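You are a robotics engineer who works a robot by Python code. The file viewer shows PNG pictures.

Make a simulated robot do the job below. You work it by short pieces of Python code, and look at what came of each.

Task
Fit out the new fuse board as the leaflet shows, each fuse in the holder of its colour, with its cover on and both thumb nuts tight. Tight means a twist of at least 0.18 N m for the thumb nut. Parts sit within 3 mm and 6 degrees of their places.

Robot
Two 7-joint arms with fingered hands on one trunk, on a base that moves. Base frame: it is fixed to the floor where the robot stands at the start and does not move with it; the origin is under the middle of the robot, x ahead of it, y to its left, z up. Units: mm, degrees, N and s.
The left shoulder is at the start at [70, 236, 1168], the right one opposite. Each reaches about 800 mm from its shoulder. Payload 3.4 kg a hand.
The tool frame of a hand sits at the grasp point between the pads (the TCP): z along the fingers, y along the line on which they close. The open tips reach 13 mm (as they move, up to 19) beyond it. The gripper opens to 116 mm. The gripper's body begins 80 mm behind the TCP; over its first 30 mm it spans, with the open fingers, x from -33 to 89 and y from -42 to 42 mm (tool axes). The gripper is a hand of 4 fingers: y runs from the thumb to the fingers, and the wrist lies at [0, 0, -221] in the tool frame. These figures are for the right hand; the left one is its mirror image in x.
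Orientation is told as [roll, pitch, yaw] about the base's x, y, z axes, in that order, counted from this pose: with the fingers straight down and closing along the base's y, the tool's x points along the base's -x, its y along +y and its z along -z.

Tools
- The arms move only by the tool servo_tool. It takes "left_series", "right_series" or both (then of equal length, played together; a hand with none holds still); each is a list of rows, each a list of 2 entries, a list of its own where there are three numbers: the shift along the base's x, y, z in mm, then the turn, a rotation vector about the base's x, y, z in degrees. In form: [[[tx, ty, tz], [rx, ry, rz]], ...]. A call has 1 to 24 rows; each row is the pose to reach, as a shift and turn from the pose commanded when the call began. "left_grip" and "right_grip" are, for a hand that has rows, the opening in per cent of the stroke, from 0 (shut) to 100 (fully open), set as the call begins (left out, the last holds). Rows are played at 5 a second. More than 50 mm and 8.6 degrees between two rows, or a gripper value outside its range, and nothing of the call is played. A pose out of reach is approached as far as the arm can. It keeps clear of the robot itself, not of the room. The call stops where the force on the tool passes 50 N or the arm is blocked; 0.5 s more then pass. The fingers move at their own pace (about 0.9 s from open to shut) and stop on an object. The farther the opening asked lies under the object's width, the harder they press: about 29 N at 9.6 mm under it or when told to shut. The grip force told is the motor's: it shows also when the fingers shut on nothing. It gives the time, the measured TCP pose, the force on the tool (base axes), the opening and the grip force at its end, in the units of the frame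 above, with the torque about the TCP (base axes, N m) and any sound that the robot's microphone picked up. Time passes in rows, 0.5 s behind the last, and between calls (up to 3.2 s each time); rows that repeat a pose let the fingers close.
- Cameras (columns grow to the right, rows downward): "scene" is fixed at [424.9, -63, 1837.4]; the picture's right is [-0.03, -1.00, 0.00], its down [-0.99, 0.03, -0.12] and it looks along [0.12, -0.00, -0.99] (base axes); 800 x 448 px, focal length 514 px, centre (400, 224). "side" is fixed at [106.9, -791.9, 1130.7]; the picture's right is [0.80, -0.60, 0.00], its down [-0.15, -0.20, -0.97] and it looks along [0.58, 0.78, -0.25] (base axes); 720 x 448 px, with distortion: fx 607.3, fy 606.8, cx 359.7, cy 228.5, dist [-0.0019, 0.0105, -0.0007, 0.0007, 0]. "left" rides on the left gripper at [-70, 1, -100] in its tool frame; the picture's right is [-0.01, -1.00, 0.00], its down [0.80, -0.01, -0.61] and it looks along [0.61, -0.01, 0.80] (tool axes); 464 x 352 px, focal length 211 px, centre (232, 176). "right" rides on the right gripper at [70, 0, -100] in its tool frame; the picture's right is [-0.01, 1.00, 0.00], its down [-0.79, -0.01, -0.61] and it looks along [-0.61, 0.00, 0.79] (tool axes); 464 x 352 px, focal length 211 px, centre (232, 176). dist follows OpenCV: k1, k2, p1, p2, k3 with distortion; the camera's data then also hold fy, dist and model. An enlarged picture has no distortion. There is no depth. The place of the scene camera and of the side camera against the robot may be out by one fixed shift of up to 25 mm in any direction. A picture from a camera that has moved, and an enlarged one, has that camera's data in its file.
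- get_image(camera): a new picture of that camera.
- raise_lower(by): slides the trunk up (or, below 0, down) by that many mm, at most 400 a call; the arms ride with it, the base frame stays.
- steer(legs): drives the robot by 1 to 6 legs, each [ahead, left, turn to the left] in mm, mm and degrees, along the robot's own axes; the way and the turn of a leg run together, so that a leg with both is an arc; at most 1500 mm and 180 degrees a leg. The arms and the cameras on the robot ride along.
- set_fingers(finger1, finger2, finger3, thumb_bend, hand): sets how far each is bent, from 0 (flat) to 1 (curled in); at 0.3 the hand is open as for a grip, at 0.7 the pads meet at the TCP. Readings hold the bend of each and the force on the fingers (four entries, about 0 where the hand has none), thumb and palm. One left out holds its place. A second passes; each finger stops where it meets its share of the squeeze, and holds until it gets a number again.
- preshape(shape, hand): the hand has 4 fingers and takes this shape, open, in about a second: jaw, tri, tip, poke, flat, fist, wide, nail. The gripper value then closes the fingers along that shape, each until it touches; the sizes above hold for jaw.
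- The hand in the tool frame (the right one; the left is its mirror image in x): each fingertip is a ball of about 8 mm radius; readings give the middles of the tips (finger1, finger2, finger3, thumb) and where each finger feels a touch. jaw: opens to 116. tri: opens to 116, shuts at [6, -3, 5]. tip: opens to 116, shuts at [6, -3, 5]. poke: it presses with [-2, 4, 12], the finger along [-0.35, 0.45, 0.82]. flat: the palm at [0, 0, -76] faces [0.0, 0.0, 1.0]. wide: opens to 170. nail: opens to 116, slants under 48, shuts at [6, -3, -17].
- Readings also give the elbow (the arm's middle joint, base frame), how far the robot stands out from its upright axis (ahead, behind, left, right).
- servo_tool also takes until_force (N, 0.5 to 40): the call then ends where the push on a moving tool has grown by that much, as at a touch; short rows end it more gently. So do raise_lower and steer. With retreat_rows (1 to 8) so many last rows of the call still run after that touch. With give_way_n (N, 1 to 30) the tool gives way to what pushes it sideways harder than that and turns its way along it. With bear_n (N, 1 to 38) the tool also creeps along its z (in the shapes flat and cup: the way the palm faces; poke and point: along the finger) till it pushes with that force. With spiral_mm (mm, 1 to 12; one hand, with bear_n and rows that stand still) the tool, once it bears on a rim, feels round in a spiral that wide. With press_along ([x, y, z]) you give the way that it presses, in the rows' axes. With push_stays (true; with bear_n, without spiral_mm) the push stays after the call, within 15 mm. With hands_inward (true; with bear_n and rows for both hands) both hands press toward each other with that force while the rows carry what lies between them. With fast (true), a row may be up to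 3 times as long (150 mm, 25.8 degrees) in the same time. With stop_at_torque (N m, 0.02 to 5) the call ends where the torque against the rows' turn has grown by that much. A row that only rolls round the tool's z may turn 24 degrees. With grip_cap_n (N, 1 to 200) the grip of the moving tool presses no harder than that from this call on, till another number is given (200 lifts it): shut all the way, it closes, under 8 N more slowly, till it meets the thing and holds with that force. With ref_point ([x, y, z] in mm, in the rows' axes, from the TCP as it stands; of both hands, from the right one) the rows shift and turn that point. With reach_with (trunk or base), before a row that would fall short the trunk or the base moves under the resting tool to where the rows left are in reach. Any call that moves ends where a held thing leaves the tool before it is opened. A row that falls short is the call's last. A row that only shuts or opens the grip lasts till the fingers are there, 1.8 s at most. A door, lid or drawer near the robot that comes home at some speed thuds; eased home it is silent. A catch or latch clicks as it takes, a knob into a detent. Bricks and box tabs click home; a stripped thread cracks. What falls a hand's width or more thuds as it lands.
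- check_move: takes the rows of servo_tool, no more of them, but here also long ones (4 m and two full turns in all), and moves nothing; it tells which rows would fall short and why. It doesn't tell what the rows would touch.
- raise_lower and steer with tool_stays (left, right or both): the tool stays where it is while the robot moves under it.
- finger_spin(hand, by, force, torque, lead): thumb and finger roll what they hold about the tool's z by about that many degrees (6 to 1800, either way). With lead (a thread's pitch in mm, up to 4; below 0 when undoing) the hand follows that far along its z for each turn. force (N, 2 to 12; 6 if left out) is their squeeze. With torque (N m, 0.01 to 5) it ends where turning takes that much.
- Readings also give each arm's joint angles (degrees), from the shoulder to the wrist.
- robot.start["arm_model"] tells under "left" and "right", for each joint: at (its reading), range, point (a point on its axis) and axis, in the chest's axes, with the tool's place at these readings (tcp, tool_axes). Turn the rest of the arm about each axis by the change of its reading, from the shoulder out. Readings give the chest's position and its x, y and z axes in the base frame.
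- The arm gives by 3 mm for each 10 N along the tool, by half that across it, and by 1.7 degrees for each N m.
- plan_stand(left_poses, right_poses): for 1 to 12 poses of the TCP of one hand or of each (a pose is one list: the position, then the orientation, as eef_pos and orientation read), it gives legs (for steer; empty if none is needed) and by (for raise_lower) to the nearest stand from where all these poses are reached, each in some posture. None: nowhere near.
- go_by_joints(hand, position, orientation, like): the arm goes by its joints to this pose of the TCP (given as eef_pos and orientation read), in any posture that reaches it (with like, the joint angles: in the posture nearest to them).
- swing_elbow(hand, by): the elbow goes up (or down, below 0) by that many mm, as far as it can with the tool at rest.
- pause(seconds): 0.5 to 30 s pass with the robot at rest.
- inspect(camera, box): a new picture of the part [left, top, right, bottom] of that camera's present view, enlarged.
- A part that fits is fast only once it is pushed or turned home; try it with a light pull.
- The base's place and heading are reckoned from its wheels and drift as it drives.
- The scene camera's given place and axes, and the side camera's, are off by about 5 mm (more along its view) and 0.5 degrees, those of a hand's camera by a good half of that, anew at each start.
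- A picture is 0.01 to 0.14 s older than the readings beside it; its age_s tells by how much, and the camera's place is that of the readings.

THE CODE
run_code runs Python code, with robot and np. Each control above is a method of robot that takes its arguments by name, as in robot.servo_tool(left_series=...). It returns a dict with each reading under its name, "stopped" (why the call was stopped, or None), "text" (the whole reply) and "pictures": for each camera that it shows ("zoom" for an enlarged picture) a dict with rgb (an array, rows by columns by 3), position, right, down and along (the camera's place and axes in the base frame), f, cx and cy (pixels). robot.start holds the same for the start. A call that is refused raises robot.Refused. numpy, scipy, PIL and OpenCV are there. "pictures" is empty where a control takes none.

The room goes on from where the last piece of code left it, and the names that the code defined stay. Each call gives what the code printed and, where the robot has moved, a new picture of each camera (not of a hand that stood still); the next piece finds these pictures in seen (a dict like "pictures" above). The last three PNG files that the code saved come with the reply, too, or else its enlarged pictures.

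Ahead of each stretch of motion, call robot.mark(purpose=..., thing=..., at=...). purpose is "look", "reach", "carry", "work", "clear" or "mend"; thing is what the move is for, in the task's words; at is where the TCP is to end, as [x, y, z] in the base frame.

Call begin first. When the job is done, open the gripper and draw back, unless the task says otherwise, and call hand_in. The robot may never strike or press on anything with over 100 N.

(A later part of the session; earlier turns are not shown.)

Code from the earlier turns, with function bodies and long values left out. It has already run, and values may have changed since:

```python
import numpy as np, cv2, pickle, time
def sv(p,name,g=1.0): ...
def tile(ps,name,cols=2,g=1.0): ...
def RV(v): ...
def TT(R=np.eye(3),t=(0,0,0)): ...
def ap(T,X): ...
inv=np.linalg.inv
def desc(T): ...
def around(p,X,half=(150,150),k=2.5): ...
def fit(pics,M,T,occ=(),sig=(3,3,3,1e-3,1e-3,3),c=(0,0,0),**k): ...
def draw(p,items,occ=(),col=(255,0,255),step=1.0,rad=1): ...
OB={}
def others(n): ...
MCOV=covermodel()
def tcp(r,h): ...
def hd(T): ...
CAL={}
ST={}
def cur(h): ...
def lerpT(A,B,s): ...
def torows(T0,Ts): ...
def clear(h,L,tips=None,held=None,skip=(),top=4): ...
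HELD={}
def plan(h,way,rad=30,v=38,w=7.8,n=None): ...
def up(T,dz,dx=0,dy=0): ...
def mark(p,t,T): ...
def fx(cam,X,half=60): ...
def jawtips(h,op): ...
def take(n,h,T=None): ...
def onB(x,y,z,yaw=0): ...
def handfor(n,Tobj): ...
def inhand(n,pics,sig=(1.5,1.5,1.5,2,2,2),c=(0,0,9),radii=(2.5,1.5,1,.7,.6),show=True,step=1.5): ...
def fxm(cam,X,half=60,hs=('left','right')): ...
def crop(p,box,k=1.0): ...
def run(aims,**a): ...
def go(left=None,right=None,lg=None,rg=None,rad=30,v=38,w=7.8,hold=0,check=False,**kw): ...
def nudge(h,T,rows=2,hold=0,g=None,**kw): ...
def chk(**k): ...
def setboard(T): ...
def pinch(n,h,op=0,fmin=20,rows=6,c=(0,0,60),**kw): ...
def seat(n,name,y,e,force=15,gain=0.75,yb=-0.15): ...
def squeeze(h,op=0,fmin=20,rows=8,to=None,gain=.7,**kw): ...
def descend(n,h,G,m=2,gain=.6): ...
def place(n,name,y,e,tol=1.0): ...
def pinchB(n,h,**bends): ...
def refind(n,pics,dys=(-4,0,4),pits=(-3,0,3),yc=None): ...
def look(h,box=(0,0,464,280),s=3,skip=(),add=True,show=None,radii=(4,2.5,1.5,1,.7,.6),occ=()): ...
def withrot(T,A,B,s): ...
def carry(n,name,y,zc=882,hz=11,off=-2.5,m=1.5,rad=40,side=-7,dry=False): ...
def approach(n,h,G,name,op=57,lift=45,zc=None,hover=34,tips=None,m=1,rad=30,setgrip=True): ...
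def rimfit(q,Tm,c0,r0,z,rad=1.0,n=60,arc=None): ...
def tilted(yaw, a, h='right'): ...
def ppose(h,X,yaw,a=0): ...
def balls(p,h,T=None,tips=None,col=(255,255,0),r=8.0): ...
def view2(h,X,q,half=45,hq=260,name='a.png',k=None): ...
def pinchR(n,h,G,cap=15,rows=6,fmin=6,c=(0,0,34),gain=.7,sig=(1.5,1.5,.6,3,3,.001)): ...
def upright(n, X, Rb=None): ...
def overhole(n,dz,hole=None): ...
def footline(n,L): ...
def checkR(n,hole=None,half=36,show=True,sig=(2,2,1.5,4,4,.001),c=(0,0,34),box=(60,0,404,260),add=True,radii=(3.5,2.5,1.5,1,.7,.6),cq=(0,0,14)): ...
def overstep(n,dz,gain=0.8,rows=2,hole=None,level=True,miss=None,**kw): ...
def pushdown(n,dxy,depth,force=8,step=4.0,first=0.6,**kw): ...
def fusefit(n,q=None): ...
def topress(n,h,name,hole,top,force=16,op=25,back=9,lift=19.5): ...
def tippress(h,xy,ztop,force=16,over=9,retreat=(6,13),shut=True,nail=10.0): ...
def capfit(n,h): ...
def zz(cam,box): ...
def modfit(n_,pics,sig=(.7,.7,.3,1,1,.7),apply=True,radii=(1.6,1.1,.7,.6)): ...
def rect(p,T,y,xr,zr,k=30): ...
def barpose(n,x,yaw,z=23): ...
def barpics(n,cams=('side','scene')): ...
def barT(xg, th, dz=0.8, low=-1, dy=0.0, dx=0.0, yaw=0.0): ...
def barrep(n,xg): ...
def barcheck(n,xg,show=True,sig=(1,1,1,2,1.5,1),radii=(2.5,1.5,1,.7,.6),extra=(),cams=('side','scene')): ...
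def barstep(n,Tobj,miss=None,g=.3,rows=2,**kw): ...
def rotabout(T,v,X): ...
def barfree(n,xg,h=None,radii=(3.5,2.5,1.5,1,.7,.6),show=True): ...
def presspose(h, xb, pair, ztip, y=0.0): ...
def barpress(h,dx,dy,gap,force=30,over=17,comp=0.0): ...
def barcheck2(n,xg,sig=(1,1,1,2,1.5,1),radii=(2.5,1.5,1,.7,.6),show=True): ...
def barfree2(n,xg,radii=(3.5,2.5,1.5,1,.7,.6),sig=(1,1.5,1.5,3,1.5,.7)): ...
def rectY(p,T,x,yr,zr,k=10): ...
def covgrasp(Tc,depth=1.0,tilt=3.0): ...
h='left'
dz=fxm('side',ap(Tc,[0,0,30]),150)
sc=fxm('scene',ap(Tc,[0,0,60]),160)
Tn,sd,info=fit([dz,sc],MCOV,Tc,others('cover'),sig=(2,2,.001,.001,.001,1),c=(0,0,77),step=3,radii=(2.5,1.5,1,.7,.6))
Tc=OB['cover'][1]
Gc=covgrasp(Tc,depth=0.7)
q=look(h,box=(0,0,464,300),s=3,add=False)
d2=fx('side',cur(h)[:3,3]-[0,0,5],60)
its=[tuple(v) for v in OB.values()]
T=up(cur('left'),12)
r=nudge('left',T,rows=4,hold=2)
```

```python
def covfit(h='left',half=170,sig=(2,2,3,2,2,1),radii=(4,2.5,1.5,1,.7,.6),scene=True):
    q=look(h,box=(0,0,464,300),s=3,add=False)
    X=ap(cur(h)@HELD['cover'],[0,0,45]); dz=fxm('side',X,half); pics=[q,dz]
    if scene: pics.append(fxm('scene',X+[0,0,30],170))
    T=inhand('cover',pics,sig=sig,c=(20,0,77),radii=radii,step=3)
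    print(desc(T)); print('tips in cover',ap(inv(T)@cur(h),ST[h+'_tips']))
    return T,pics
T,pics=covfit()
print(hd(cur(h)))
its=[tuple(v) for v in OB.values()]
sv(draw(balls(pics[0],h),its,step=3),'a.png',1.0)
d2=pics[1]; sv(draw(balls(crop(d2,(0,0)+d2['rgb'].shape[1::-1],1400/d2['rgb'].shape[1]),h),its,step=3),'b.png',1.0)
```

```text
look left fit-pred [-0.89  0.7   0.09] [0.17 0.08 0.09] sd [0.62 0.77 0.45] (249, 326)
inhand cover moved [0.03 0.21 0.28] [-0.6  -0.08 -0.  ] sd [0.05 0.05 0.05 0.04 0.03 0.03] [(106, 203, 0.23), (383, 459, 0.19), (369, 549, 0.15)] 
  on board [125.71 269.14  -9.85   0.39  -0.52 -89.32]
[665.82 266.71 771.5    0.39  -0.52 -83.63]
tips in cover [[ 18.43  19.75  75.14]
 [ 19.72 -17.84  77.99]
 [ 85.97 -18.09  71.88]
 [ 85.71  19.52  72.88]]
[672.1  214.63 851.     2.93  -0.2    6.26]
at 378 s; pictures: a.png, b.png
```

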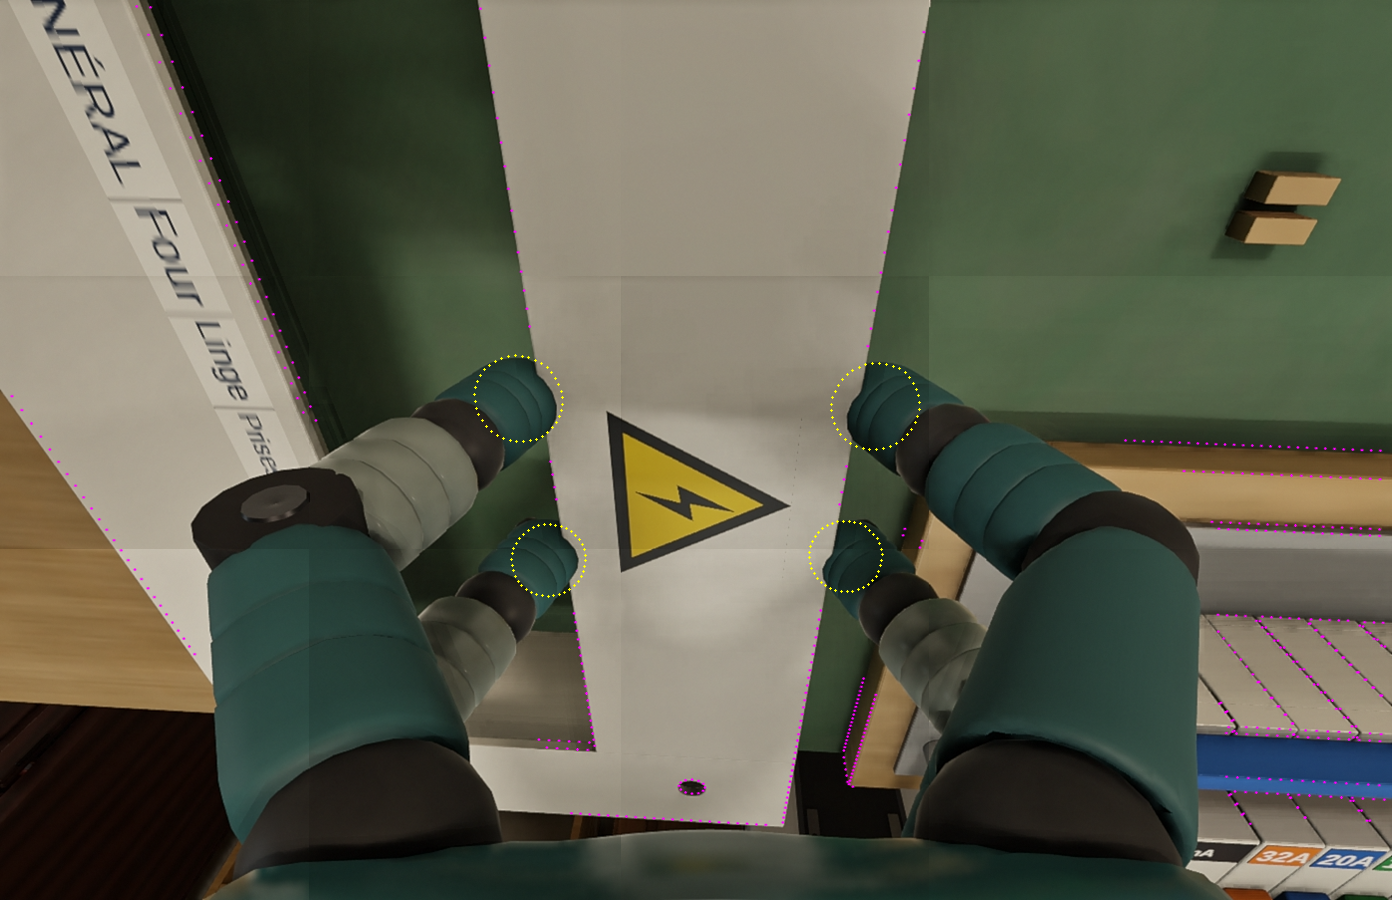

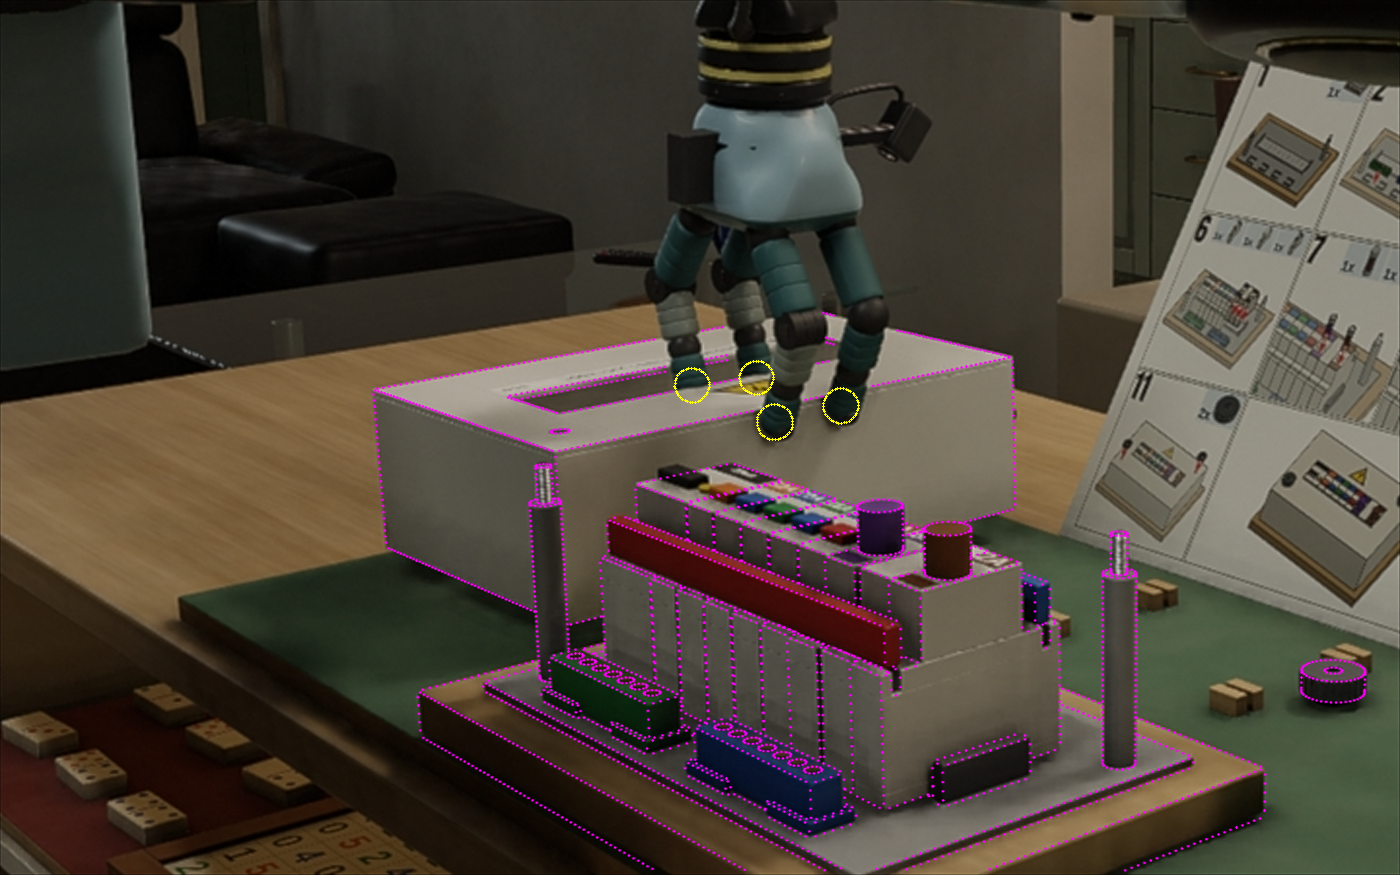

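```python
h='left'
G1=handfor('cover',onB(-0.3,0,29))
A=up(cur(h),135); B=up(G1,A[2,3]-G1[2,3])
way=[A,B,G1]
T0,L,Ts,n=plan(h,way,35,34,7.5); print(n,hd(G1))
rim=np.array([[x,y,0] for x in np.linspace(-81.5,81.5,9) for y in(-128.3,128.3)]+[[x,y,0] for y in np.linspace(-128.3,128.3,13) for x in(-81.5,81.5)])
Bi=inv(OB['board'][1])
for T in Ts:
    C=Bi@T@HELD['cover']; print(desc(C), ap(C,rim)[:,2].min())
chk(left=way,rad=35,v=34,w=7.5)
```

```text
20 [619.96  -7.33 889.36   3.46   0.19  95.58]
[125.71 269.14   3.44   0.39  -0.52 -89.32] 1.8231253165531258
[125.71 269.14  31.49   0.39  -0.52 -89.32] 29.873201894473787
[125.71 269.14  63.97   0.39  -0.52 -89.32] 62.352237932066
[125.47 268.82  96.44   0.39  -0.52 -89.19] 94.82176148215838
[115.92 255.31 120.49   0.34  -0.51 -83.74] 118.98850499466892
[103.47 236.83 125.07   0.29  -0.5  -76.57] 123.71607664435491
[ 91.21 217.54 125.2    0.24  -0.47 -69.41] 123.99856077186494
[ 79.25 197.48 125.23   0.19  -0.44 -62.24] 124.18141898339918
[ 67.67 176.69 125.26   0.14  -0.4  -55.08] 124.3685587448432
[ 56.58 155.23 125.3    0.1   -0.36 -47.91] 124.557057670264
[ 46.05 133.15 125.35   0.07  -0.32 -40.75] 124.7439721495161
[ 36.15 110.53 125.39   0.04  -0.27 -33.59] 124.9263833145919
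[ 26.95  87.47 125.44   0.02  -0.21 -26.42] 125.10144261960725
[ 18.48  64.03 125.5    0.    -0.16 -19.26] 125.26641632266279
[ 10.81  40.33 125.37  -0.    -0.1  -12.09] 125.22365628068626
[  3.94  16.46 119.93  -0.    -0.04  -4.93] 119.86411774391546
[-0.25  0.19 93.95 -0.   -0.   -0.06] 93.9537343083656
[-0.3  -0.   61.48  0.    0.    0.  ] 61.47903603759261
[-0.3  -0.   38.47  0.    0.    0.  ] 38.473052177631246
[-0.3 -0.  29.   0.   0.   0. ] 29.000000000000057
every row is in reach
at 378 s; pictures: scene, side
```

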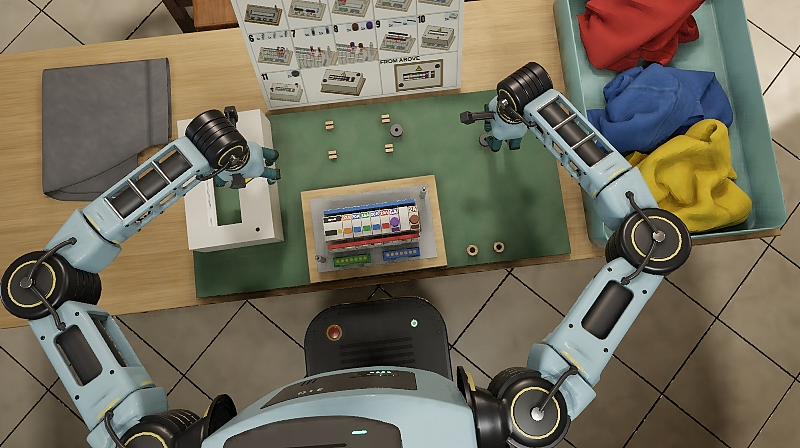

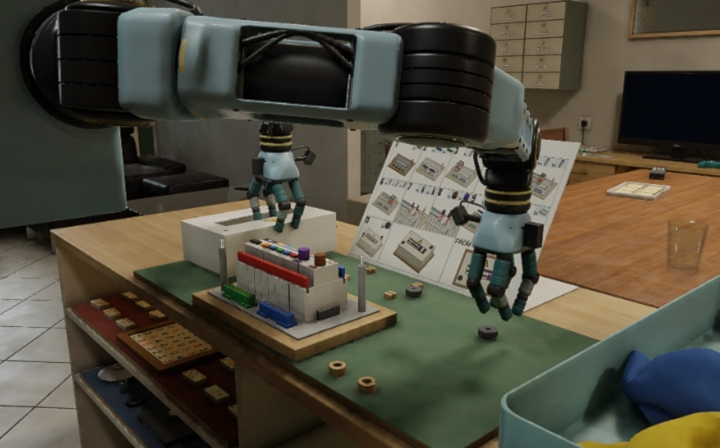

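```python
A=up(cur(h),132); B=up(G1,A[2,3]-G1[2,3]+12)
way=[A,B,G1]
T0,L,Ts,n=plan(h,way,26,28,7.5); print(n)
for T in Ts[-8:]:
    C=Bi@T@HELD['cover']; print(desc(C))
assert n<=24
mark('carry','cover',G1)
r=go(left=way,rad=26,v=28,w=7.5)
print(r['left_fingertips'],r.get('left_touch'))
T,pics=covfit()
its=[tuple(v) for v in OB.values()]
sv(draw(balls(pics[0],h),its,step=3),'a.png',1.0)
d2=pics[1]; sv(draw(balls(crop(d2,(0,0)+d2['rgb'].shape[1::-1],1400/d2['rgb'].shape[1]),h),its,step=3),'b.png',1.0)
```

```text
21
[ 20.32  69.32 131.68   0.01  -0.17 -20.86]
[ 12.07  44.43 132.75  -0.    -0.11 -13.33]
[  4.73  19.34 132.24  -0.    -0.05  -5.79]
[ -0.21   0.35 113.4   -0.    -0.    -0.11]
[-0.3  -0.   85.28  0.    0.    0.  ]
[-0.3  -0.   57.14  0.    0.    0.  ]
[-0.3  -0.   37.21  0.    0.    0.  ]
[-0.3 -0.  29.   0.   0.   0. ]
left t 383.7 W [619.96  -7.33 889.36   3.46   0.19  95.58] rd [622.54  -5.36 887.17] F [-0.2, -0.1, -2.5] M [-0.02, -0.18, -0.01] open 51.9 ff [22.3, 21.8, 21.0, 0.0, 22.9, 0.0] q [88.0, 8.0, -92.0, 85.0, -89.0, 88.0, 78.0]
[[-18.7, 34.5, 5.9], [18.9, 33.3, 3.1], [19.0, -33.2, 5.2], [-18.6, -32.8, 4.1]] [[-18.8, 30.3, 4.0], [19.4, 29.7, 3.6], [18.8, -29.5, 5.0], [-19.0, -29.3, 4.0]]
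look left fit-pred [ 1.75 -0.7  -0.64] [-0.23  0.04  0.09] sd [0.3  0.47 0.33] (202, 247)
inhand cover moved [-0.84 -0.66  0.15] [ 0.24 -0.2   0.14] sd [0.04 0.05 0.04 0.02 0.04 0.03] [(99, 203, 0.12), (517, 643, 0.17), (328, 613, 0.24)] 
  on board [ 1.4   0.74 26.78 -0.03 -0.17  0.14]
[568.75 -12.7  808.12  -0.03  -0.17   5.83]
tips in cover [[ 19.36  20.32  74.91]
 [ 20.58 -17.26  77.9 ]
 [ 86.81 -17.69  71.53]
 [ 86.64  19.92  72.39]]
at 384 s; pictures: scene, left, side, a.png, b.png
```

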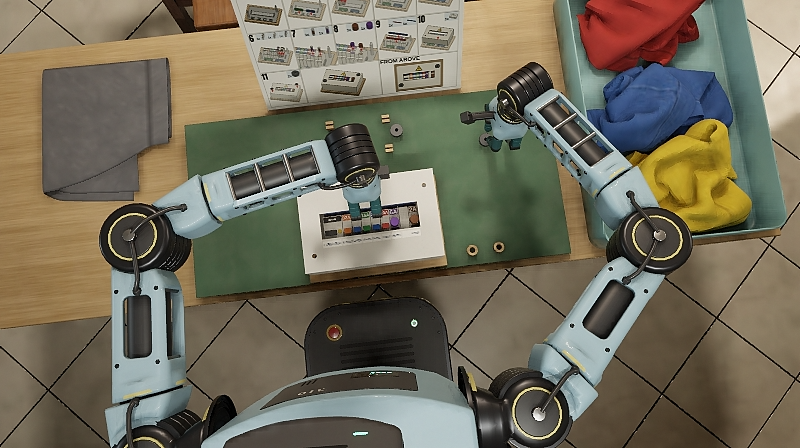

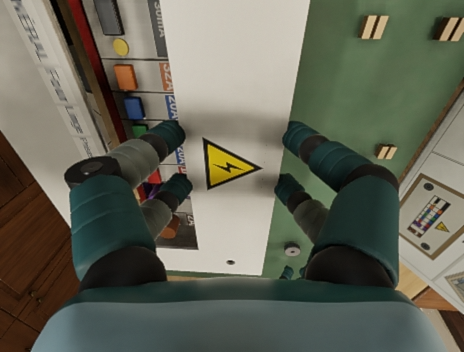

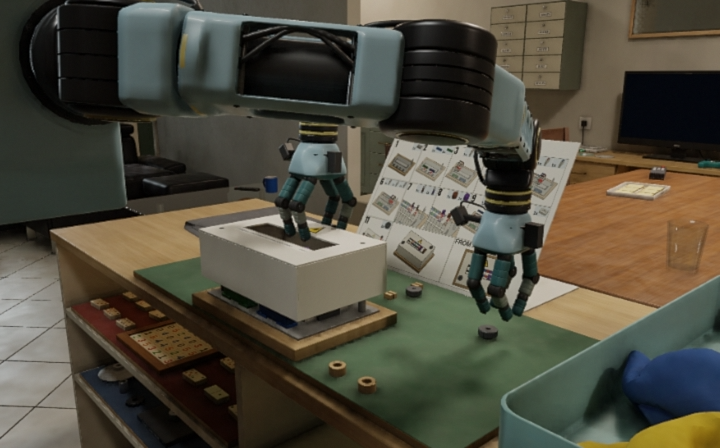

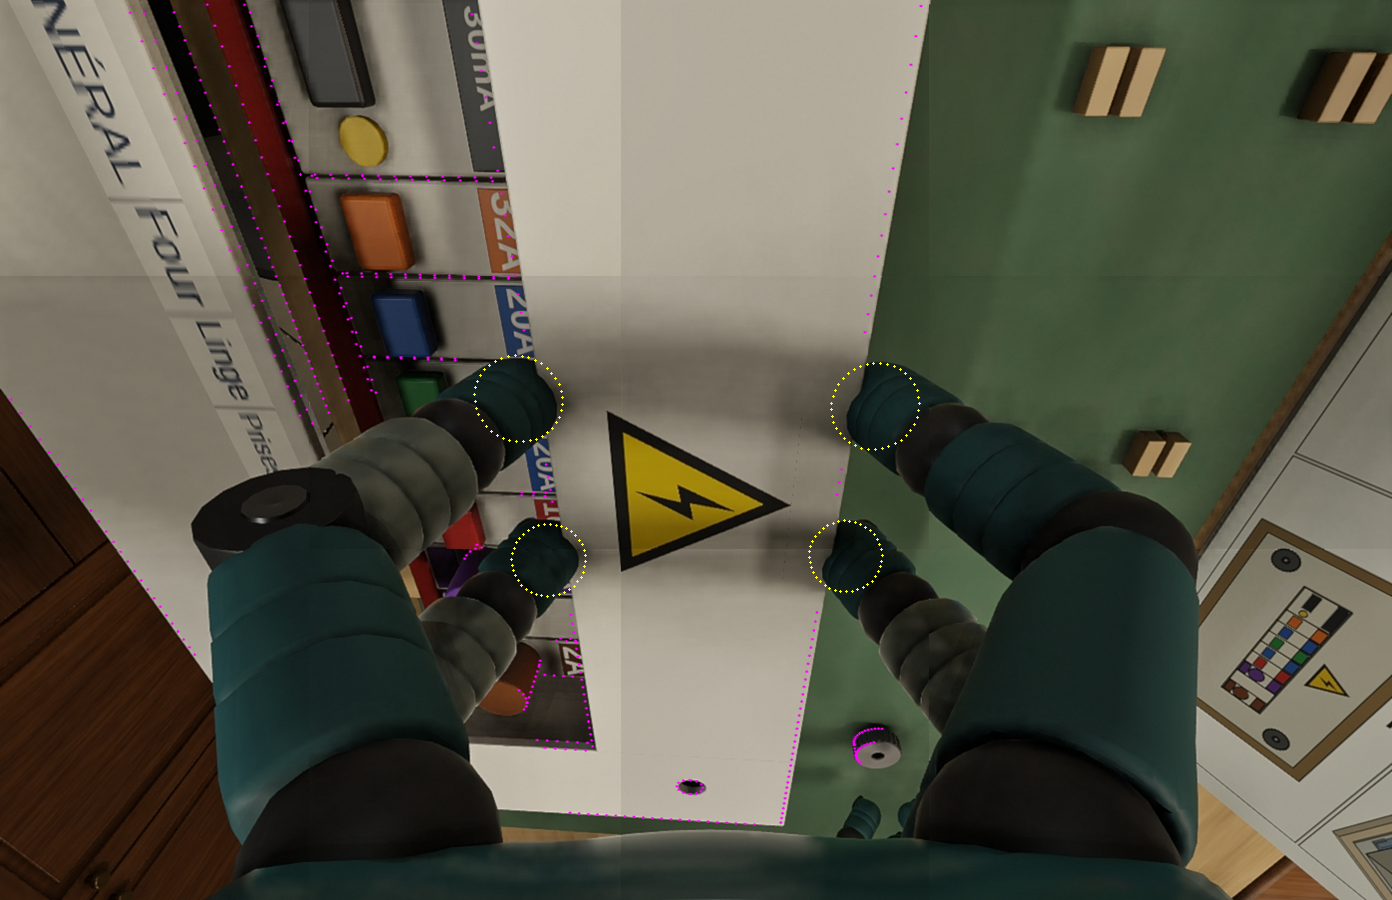

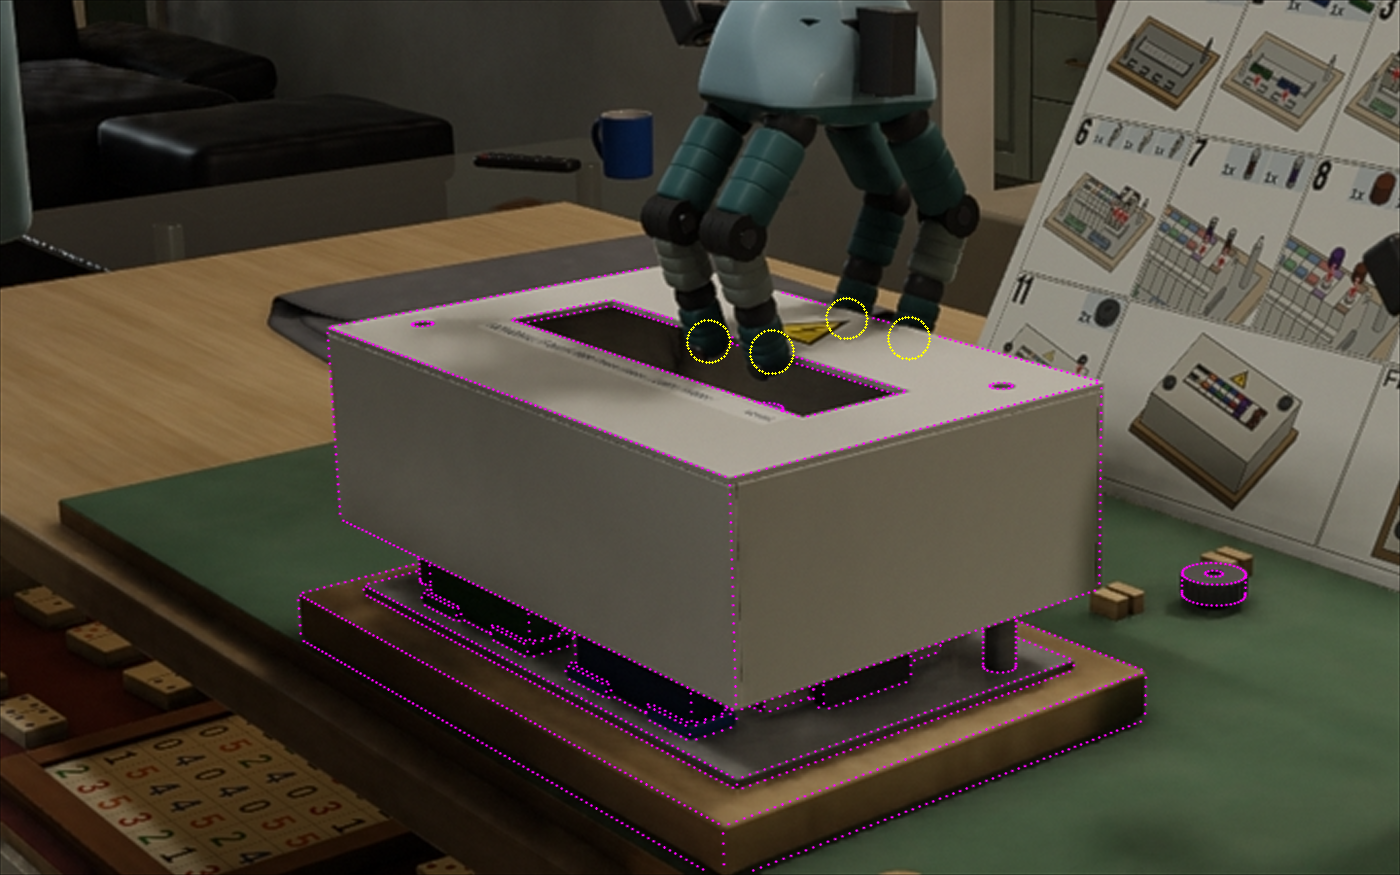

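```python
for n_ in ['capP','capB','hP','hB','main']: print(n_,desc(Bi@OB[n_][1]))
Gf=handfor('cover',onB(-0.3,-0.2,11.5))
for op in(52,62):
    print(op,clear(h,[Gf],tips=jawtips(h,op),skip=['cover','mat']))
G2=handfor('cover',onB(-0.4,-0.3,16.0))
G2m=G2.copy(); G2m[:2,3]=cur(h)[:2,3]+0.8*(G2[:2,3]-cur(h)[:2,3])
Tm=G2m.copy(); Tm[2,3]=cur(h)[2,3]-3.5
T0=cur(h); Ts=[lerpT(T0,Tm,.6),Tm]+[lerpT(Tm,G2m,k/3) for k in(1,2,3)]
mark('carry','cover',G2)
r=run({h:G2m},left_series=torows(T0,Ts),until_force=2.0)
T,pics=covfit(radii=(2.5,1.5,1,.7,.6))
its=[tuple(v) for v in OB.values()]
d2=fx('side',ap(T,[0,0,77]),125); sv(draw(balls(crop(d2,(0,0)+d2['rgb'].shape[1::-1],1400/d2['rgb'].shape[1]),h),its,step=3),'b.png',1.0)
```

```text
capP [ -4.8 -44.3  78.   -0.    0.   -0. ]
capB [ -4.66 -82.23  78.03   0.64   0.02   6.87]
hP [ -0.45 -45.25   2.75  -0.57  -0.2   -0.11]
hB [  0.13 -80.72   3.07   0.9   -0.84  -0.04]
main [ 0.27 71.84  2.91 -0.38 -0.22  0.1 ]
52 [(2.3, 'blue1', 'f1', np.float64(0.0)), (2.5, 'red', 'f2', np.float64(0.0)), (2.7, 'blue2', 'f2', np.float64(0.0)), (2.7, 'green', 'f1', np.float64(0.0))]
62 [(2.6, 'blue1', 'f1', np.float64(0.0)), (2.8, 'red', 'f2', np.float64(0.0)), (3.0, 'blue2', 'f2', np.float64(0.0)), (3.0, 'green', 'f1', np.float64(0.0))]
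left t 385.1 W [621.03  -6.78 876.06   3.68   0.41  95.45] rd [618.34  -7.66 878.47] F [-0.7, 0.2, -2.9] M [0.02, -0.11, 0.01] open 51.9 ff [22.2, 21.8, 20.9, 0.1, 22.9, 0.1] q [87.0, 8.0, -93.0, 86.0, -90.0, 87.0, 79.0]
look left fit-pred [-0.04 -1.18 -0.17] [-0.17  0.08  0.07] sd [0.33 0.52 0.31] (203, 218)
inhand cover moved [0.09 0.01 0.14] [0.04 0.   0.05] sd [0.04 0.06 0.04 0.02 0.04 0.03] [(105, 204, 0.12), (530, 644, 0.19), (317, 612, 0.32)] 
  on board [-1.6  -1.12 17.86  0.01 -0.18  0.17]
[565.96 -14.84 799.2    0.01  -0.18   5.87]
tips in cover [[ 19.29  20.32  74.76]
 [ 20.48 -17.27  77.77]
 [ 87.32 -17.46  71.56]
 [ 86.57  19.85  72.23]]
at 385 s; pictures: scene, left, side, b.png
```

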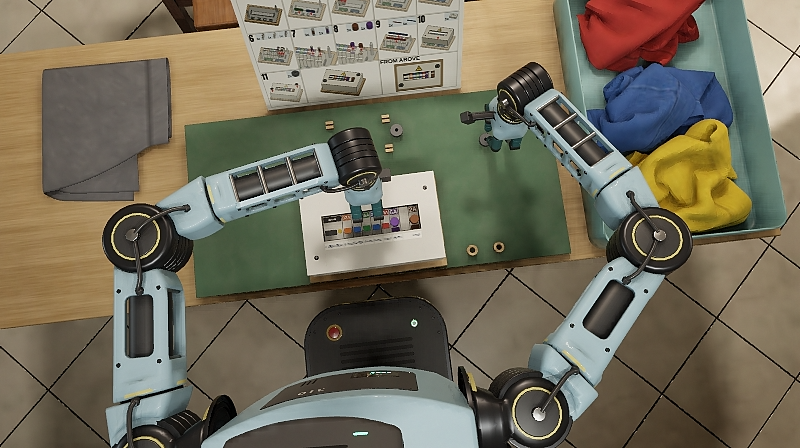

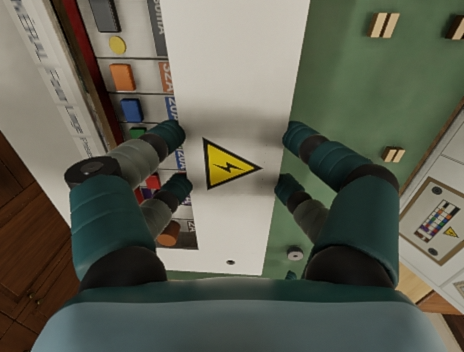

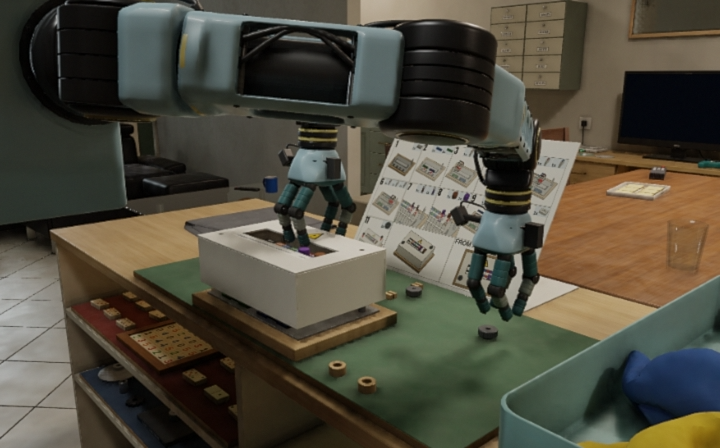

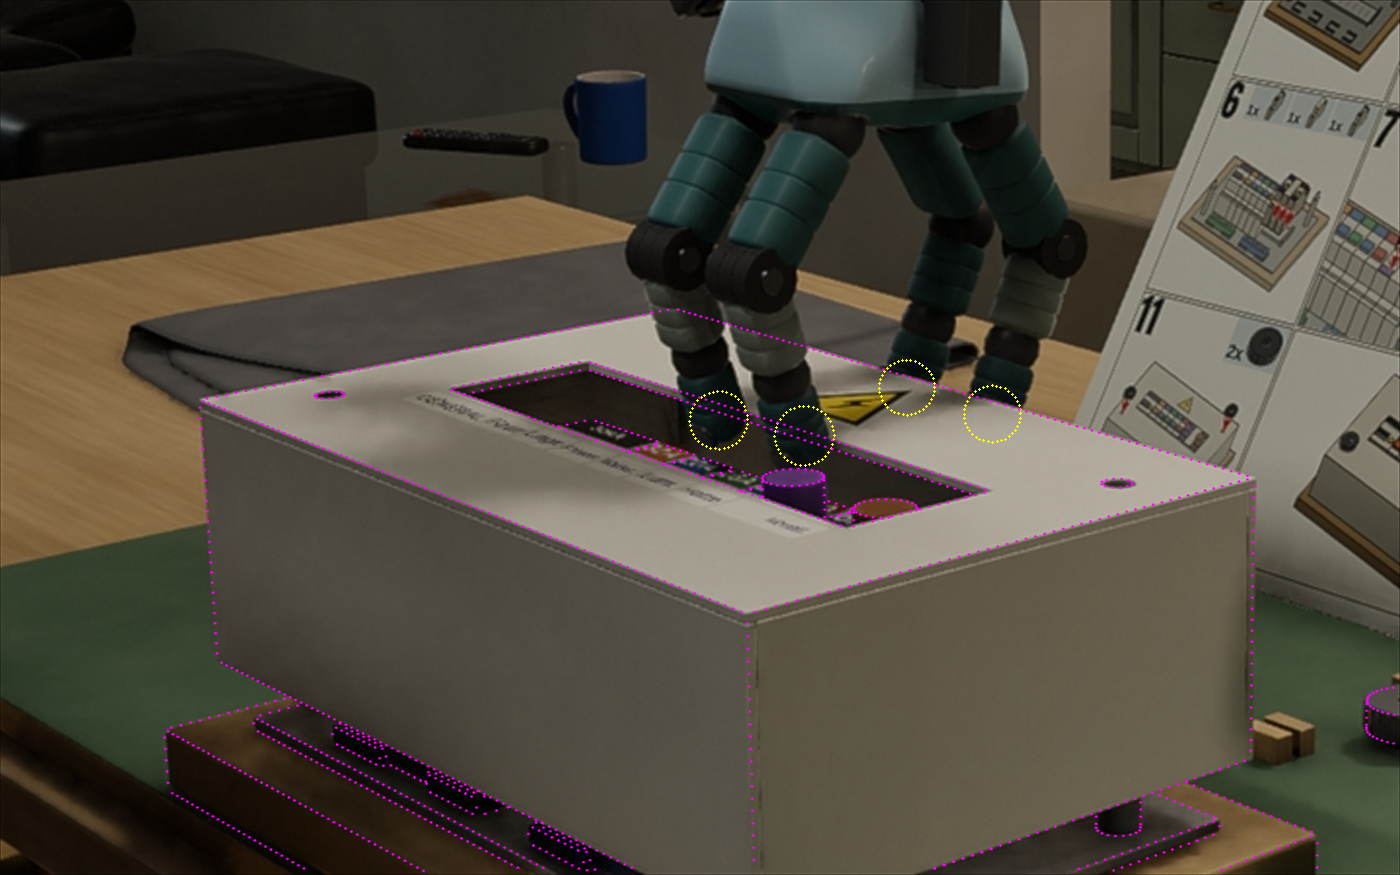

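```python
Tcv=OB['cover'][1]
q,dz,sc=pics
oth=others('cover')
for nm,pp in(('hand',[q]),('side+scene',[dz,sc]),('side',[dz]),('scene',[sc])):
    T_,sd,info=fit(pp,MCOV,Tcv,oth,sig=(1.5,1.5,.3,.05,.05,.3),c=(0,0,77),step=2,radii=(1.5,1,.7,.6)); print(nm,desc(Bi@T_),sd,info)
Tb_,sd,info=fit([dz,sc],OB['board'][0],OB['board'][1],others('board'),sig=(1.5,1.5,.001,.001,.001,.3),c=(0,0,0),step=2,radii=(1.5,1,.7,.6)); print('board',desc(Bi@Tb_),sd,info)
ims=[]
for X in([-52,108,87],[52,-108,87]):
    Xw=ap(OB['board'][1],X); p=fx('scene',Xw,40); a=around(p,Xw,(40,40),8) 
    ims.append(a); ims.append(draw(a,[(OB['board'][0],OB['board'][1]),],step=.5))
tile(ims,'a.png',g=.8)
sv(draw(around(q,ap(OB['board'][1],[0,40,77]),(330,300),2),[tuple(v) for v in OB.values()],step=2),'b.png',.8)
```

```text
hand [-0.88  0.37 18.72  0.01 -0.15  0.18] [0.06 0.3  0.1  0.04 0.05 0.05] [(270, 299, 0.08)]
side+scene [-1.59 -1.1  17.85  0.01 -0.19  0.18] [0.04 0.05 0.04 0.02 0.03 0.03] [(795, 964, 0.19), (474, 914, 0.31)]
side [-2.19 -2.28 18.22 -0.01 -0.22  0.17] [0.18 0.32 0.11 0.02 0.03 0.05] [(816, 963, 0.14)]
scene [-1.78 -1.14 18.37  0.   -0.08  0.17] [0.04 0.05 0.23 0.05 0.04 0.03] [(575, 914, 0.24)]
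board [-0.08  0.02 -0.    0.    0.    0.08] [0.04 0.08 0.   0.   0.   0.03] [(313, 1166, 0.57), (208, 415, 0.37)]
at 385 s; pictures: a.png, b.png
```

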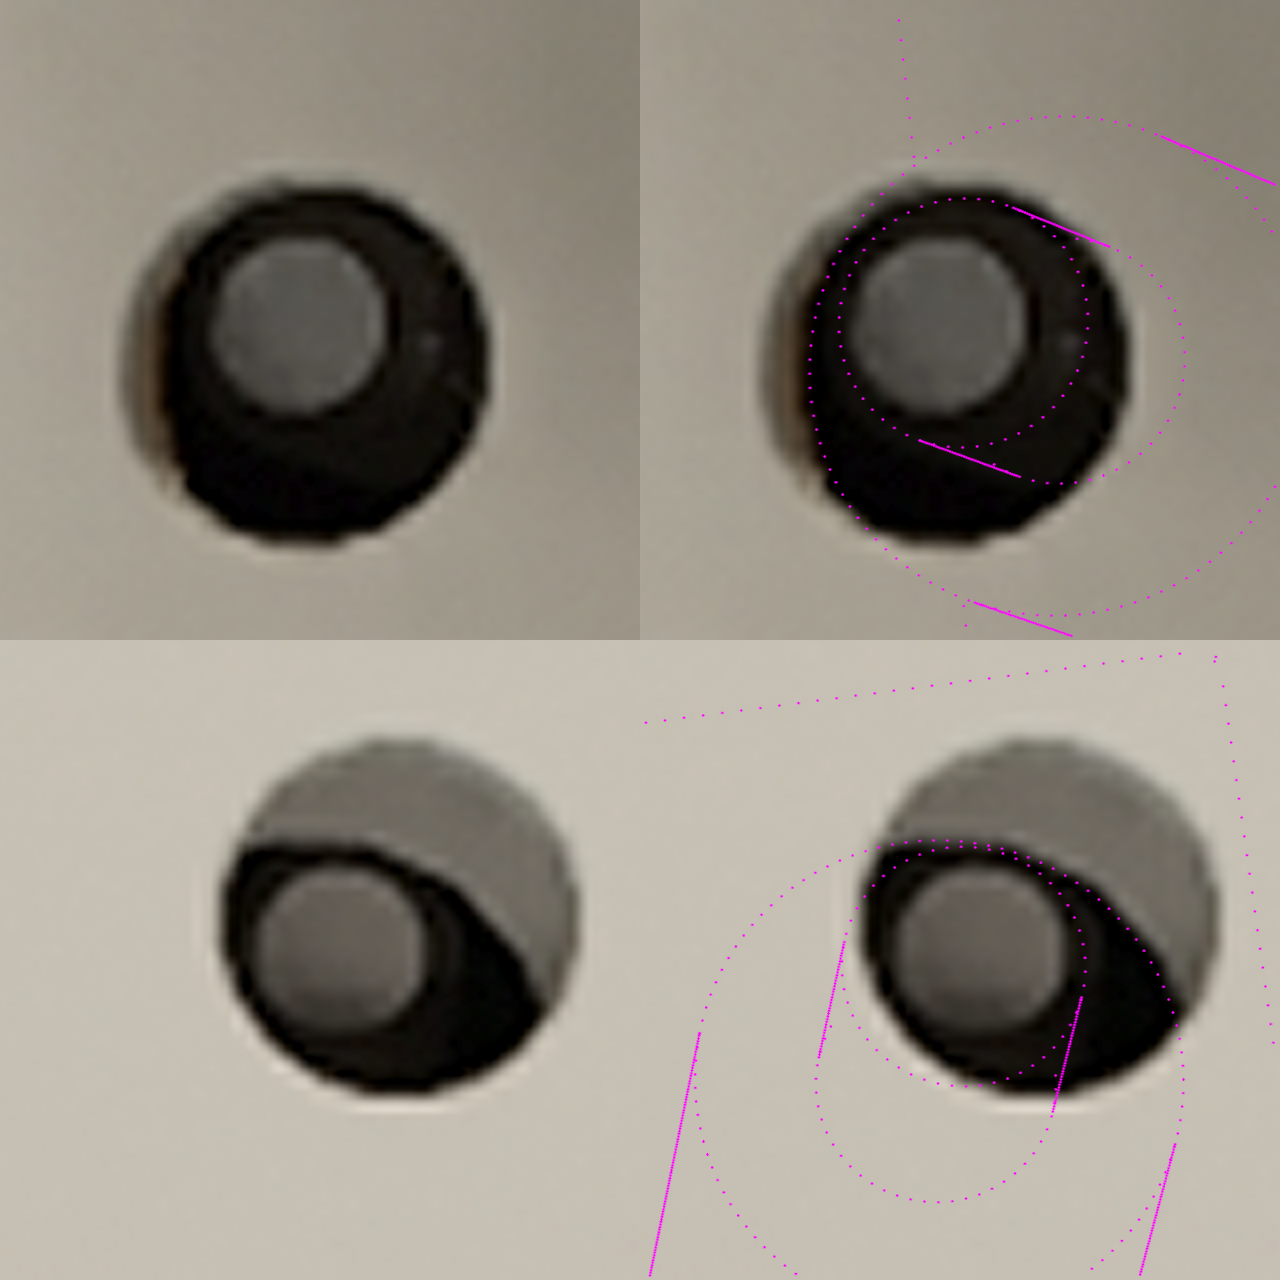

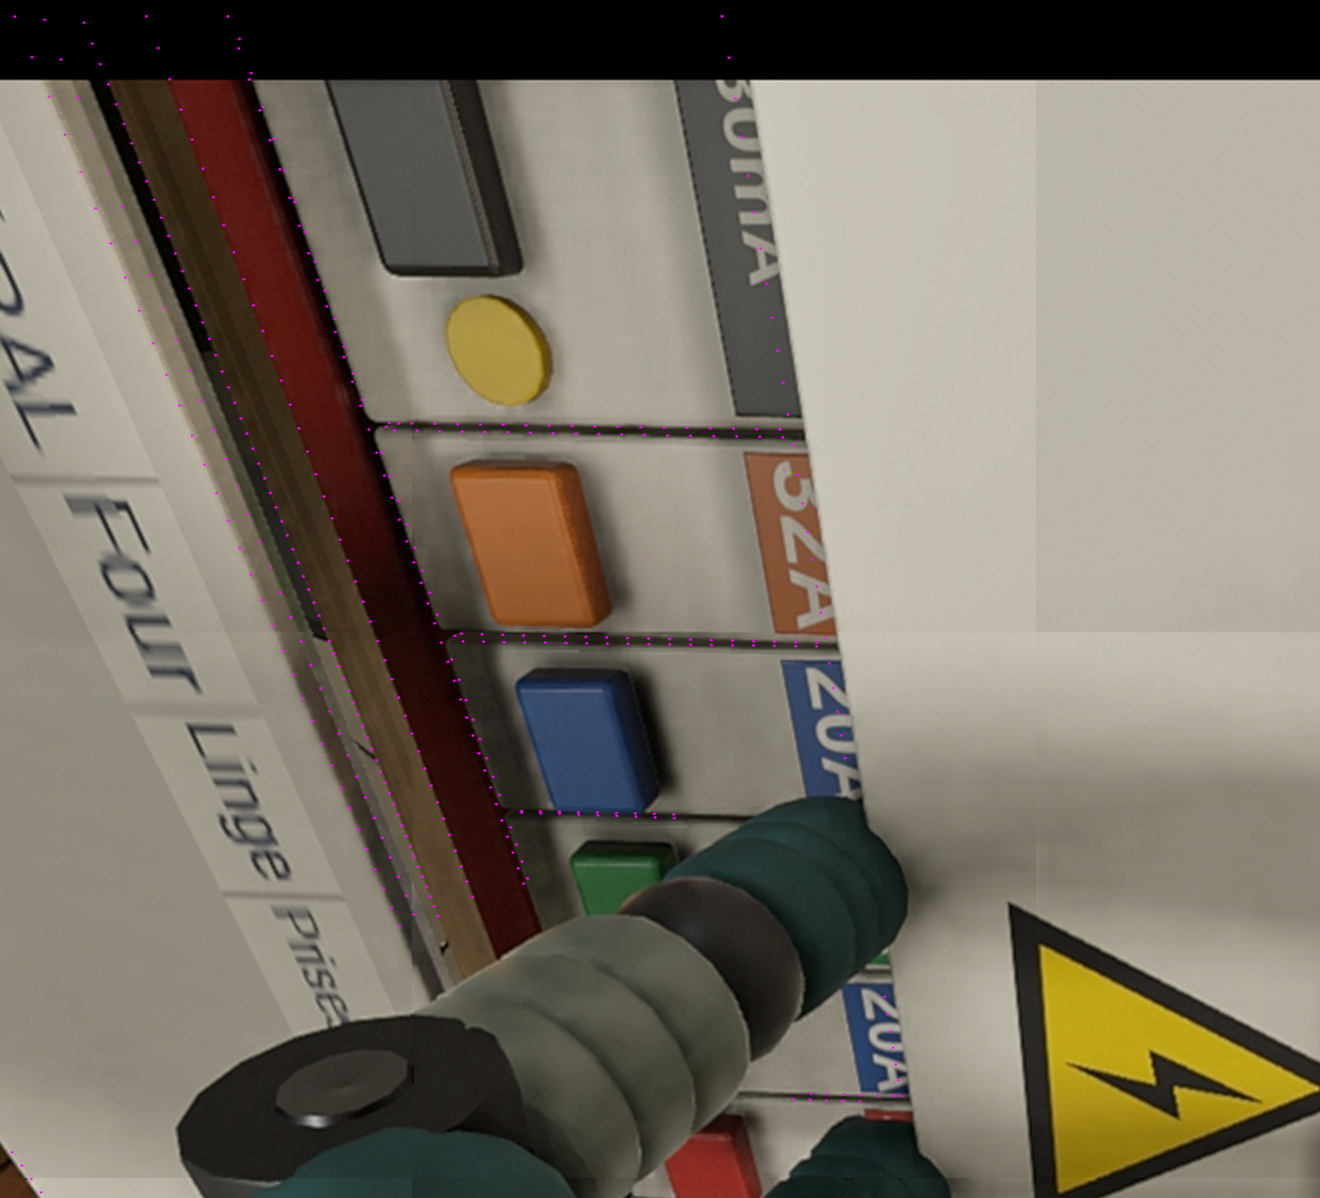

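```python
HELD['cover']=inv(cur(h))@onB(-1.45,-1.1,17.95,0.17)@TT(RV([0,-0.17,0])); OB['cover'][1]=cur(h)@HELD['cover']
print(desc(Bi@OB['cover'][1]))
G3=handfor('cover',onB(-0.35,-0.3,13.7,0.03)@TT(RV([0,-0.1,0])))
mark('carry','cover',G3)
r=nudge(h,G3,rows=4,until_force=2.0)
T,pics=covfit(radii=(2.5,1.5,1,.7,.6))
def holeview(z=87):
    ims=[]
    for X in([-52,108,z],[52,-108,z]):
        Xw=ap(OB['board'][1],X); p=fx('scene',Xw,40); a=around(p,Xw,(40,40),8); ims.append(a)
    tile(ims,'a.png',g=.8)
holeview()
```

```text
[-1.45 -1.1  17.95  0.   -0.17  0.17]
left t 386.3 W [620.41  -7.11 873.63   3.57   0.44  95.43] rd [621.64  -8.66 873.27] F [-0.9, 0.6, -2.0] M [0.05, -0.13, -0.03] open 51.9 ff [22.2, 21.8, 21.0, 0.0, 22.9, 0.1] q [87.0, 8.0, -93.0, 85.0, -90.0, 87.0, 78.0]
look left fit-pred [-0.2   0.1  -0.53] [-0.14 -0.11  0.1 ] sd [0.49 0.65 0.36] (161, 172)
inhand cover moved [-0.39 -0.08 -0.45] [-0.11  0.16 -0.09] sd [0.04 0.05 0.04 0.02 0.04 0.03] [(122, 204, 0.18), (537, 645, 0.17), (398, 611, 0.21)] 
  on board [-0.64 -0.22 13.41 -0.04 -0.15  0.16]
[566.82 -13.85 794.76  -0.04  -0.15   5.85]
tips in cover [[ 19.49  20.33  75.15]
 [ 20.73 -17.25  78.1 ]
 [ 87.59 -17.32  72.11]
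 [ 86.78  19.99  72.85]]
at 386 s; pictures: scene, left, side, a.png
```

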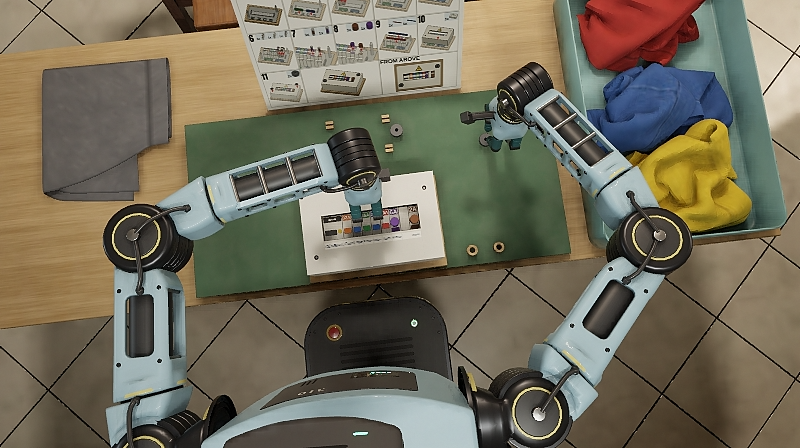

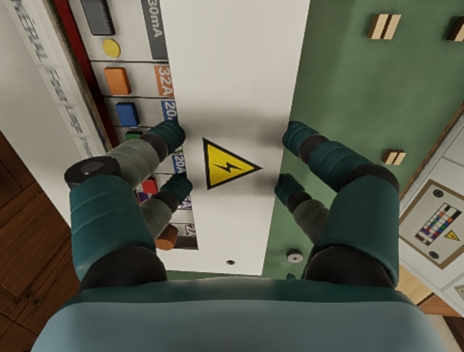

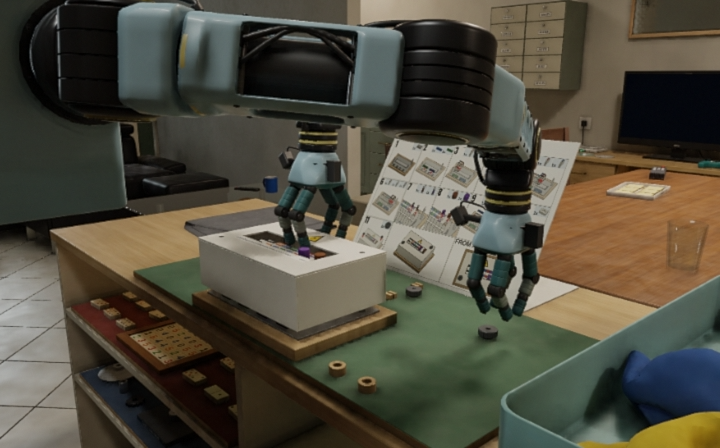

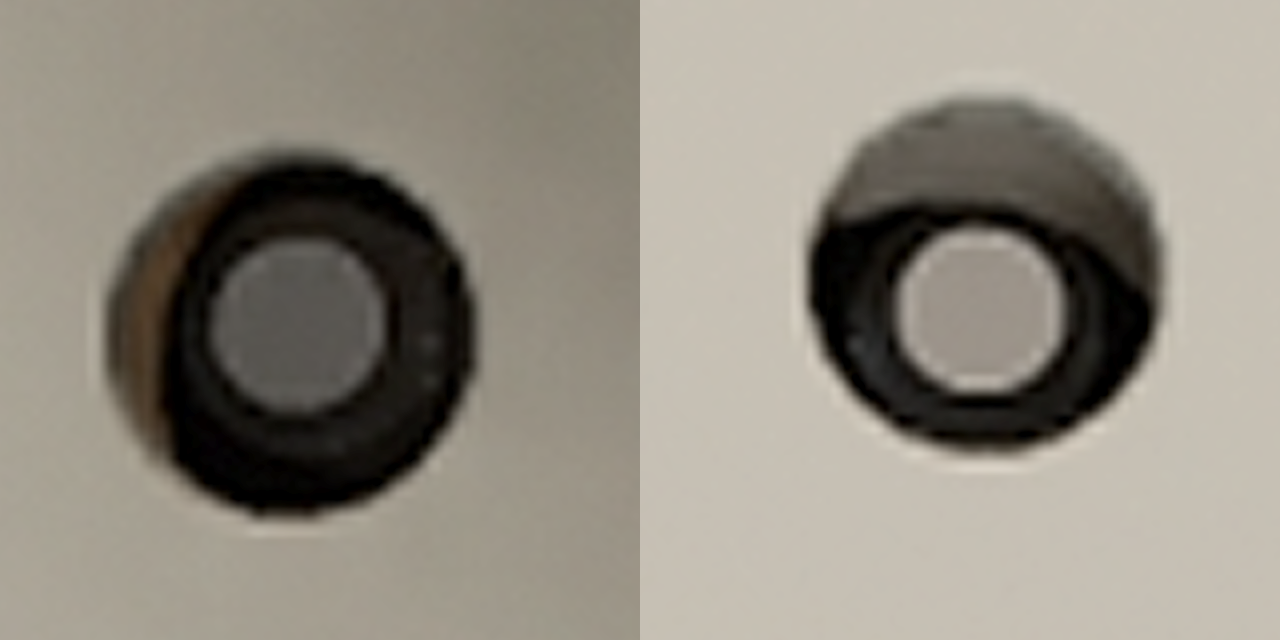

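```python
G4=up(cur(h),-5.0)
mark('carry','cover',G4)
r=nudge(h,G4,rows=6,until_force=1.5)
print(r['stopped'],r.get('left_touch'))
T,pics=covfit(radii=(2.5,1.5,1,.7,.6))
holeview()
d2=fx('side',ap(T,[0,0,77]),125); sv(crop(d2,(0,0)+d2['rgb'].shape[1::-1],1400/d2['rgb'].shape[1]),'b.png',.8)
```

```text
left t 388.0 W [618.4   -7.94 870.46   3.63   0.21  95.57] rd [620.64  -6.37 870.67] F [-1.1, -1.2, -2.5] M [-0.02, -0.06, 0.0] open 52.0 ff [23.1, 23.8, 22.4, 0.1, 23.4, 0.1] q [86.0, 7.0, -93.0, 85.0, -90.0, 86.0, 78.0]
   >> stopped in row 6 (left hand): the force on the tool changed by as much as was asked; the commanded pose now lies on the row's line, as far along as the tool got
stopped in row 6 (left hand): the force on the tool changed by as much as was asked; the commanded pose now lies on the row's line, as far along as the tool got [[-18.5, 29.5, 4.9], [18.8, 29.4, 3.9], [19.3, -28.7, 4.5], [-18.6, -29.0, 4.2]]
look left fit-pred [ 1.76  0.35 -0.22] [-0.19 -0.31 -0.04] sd [0.49 0.66 0.37] (151, 164)
inhand cover moved [0.52 0.22 0.61] [-0.06  0.27  0.19] sd [0.04 0.05 0.04 0.02 0.04 0.03] [(115, 199, 0.15), (527, 643, 0.14), (327, 611, 0.23)] 
  on board [-0.77 -0.91 10.41 -0.12  0.12  0.22]
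[566.75 -14.55 791.75  -0.12   0.12   5.91]
tips in cover [[ 19.63  20.27  76.32]
 [ 20.13 -17.42  77.48]
 [ 87.02 -17.7   71.81]
 [ 86.32  19.61  72.56]]
at 388 s; pictures: scene, left, side, a.png, b.png
```

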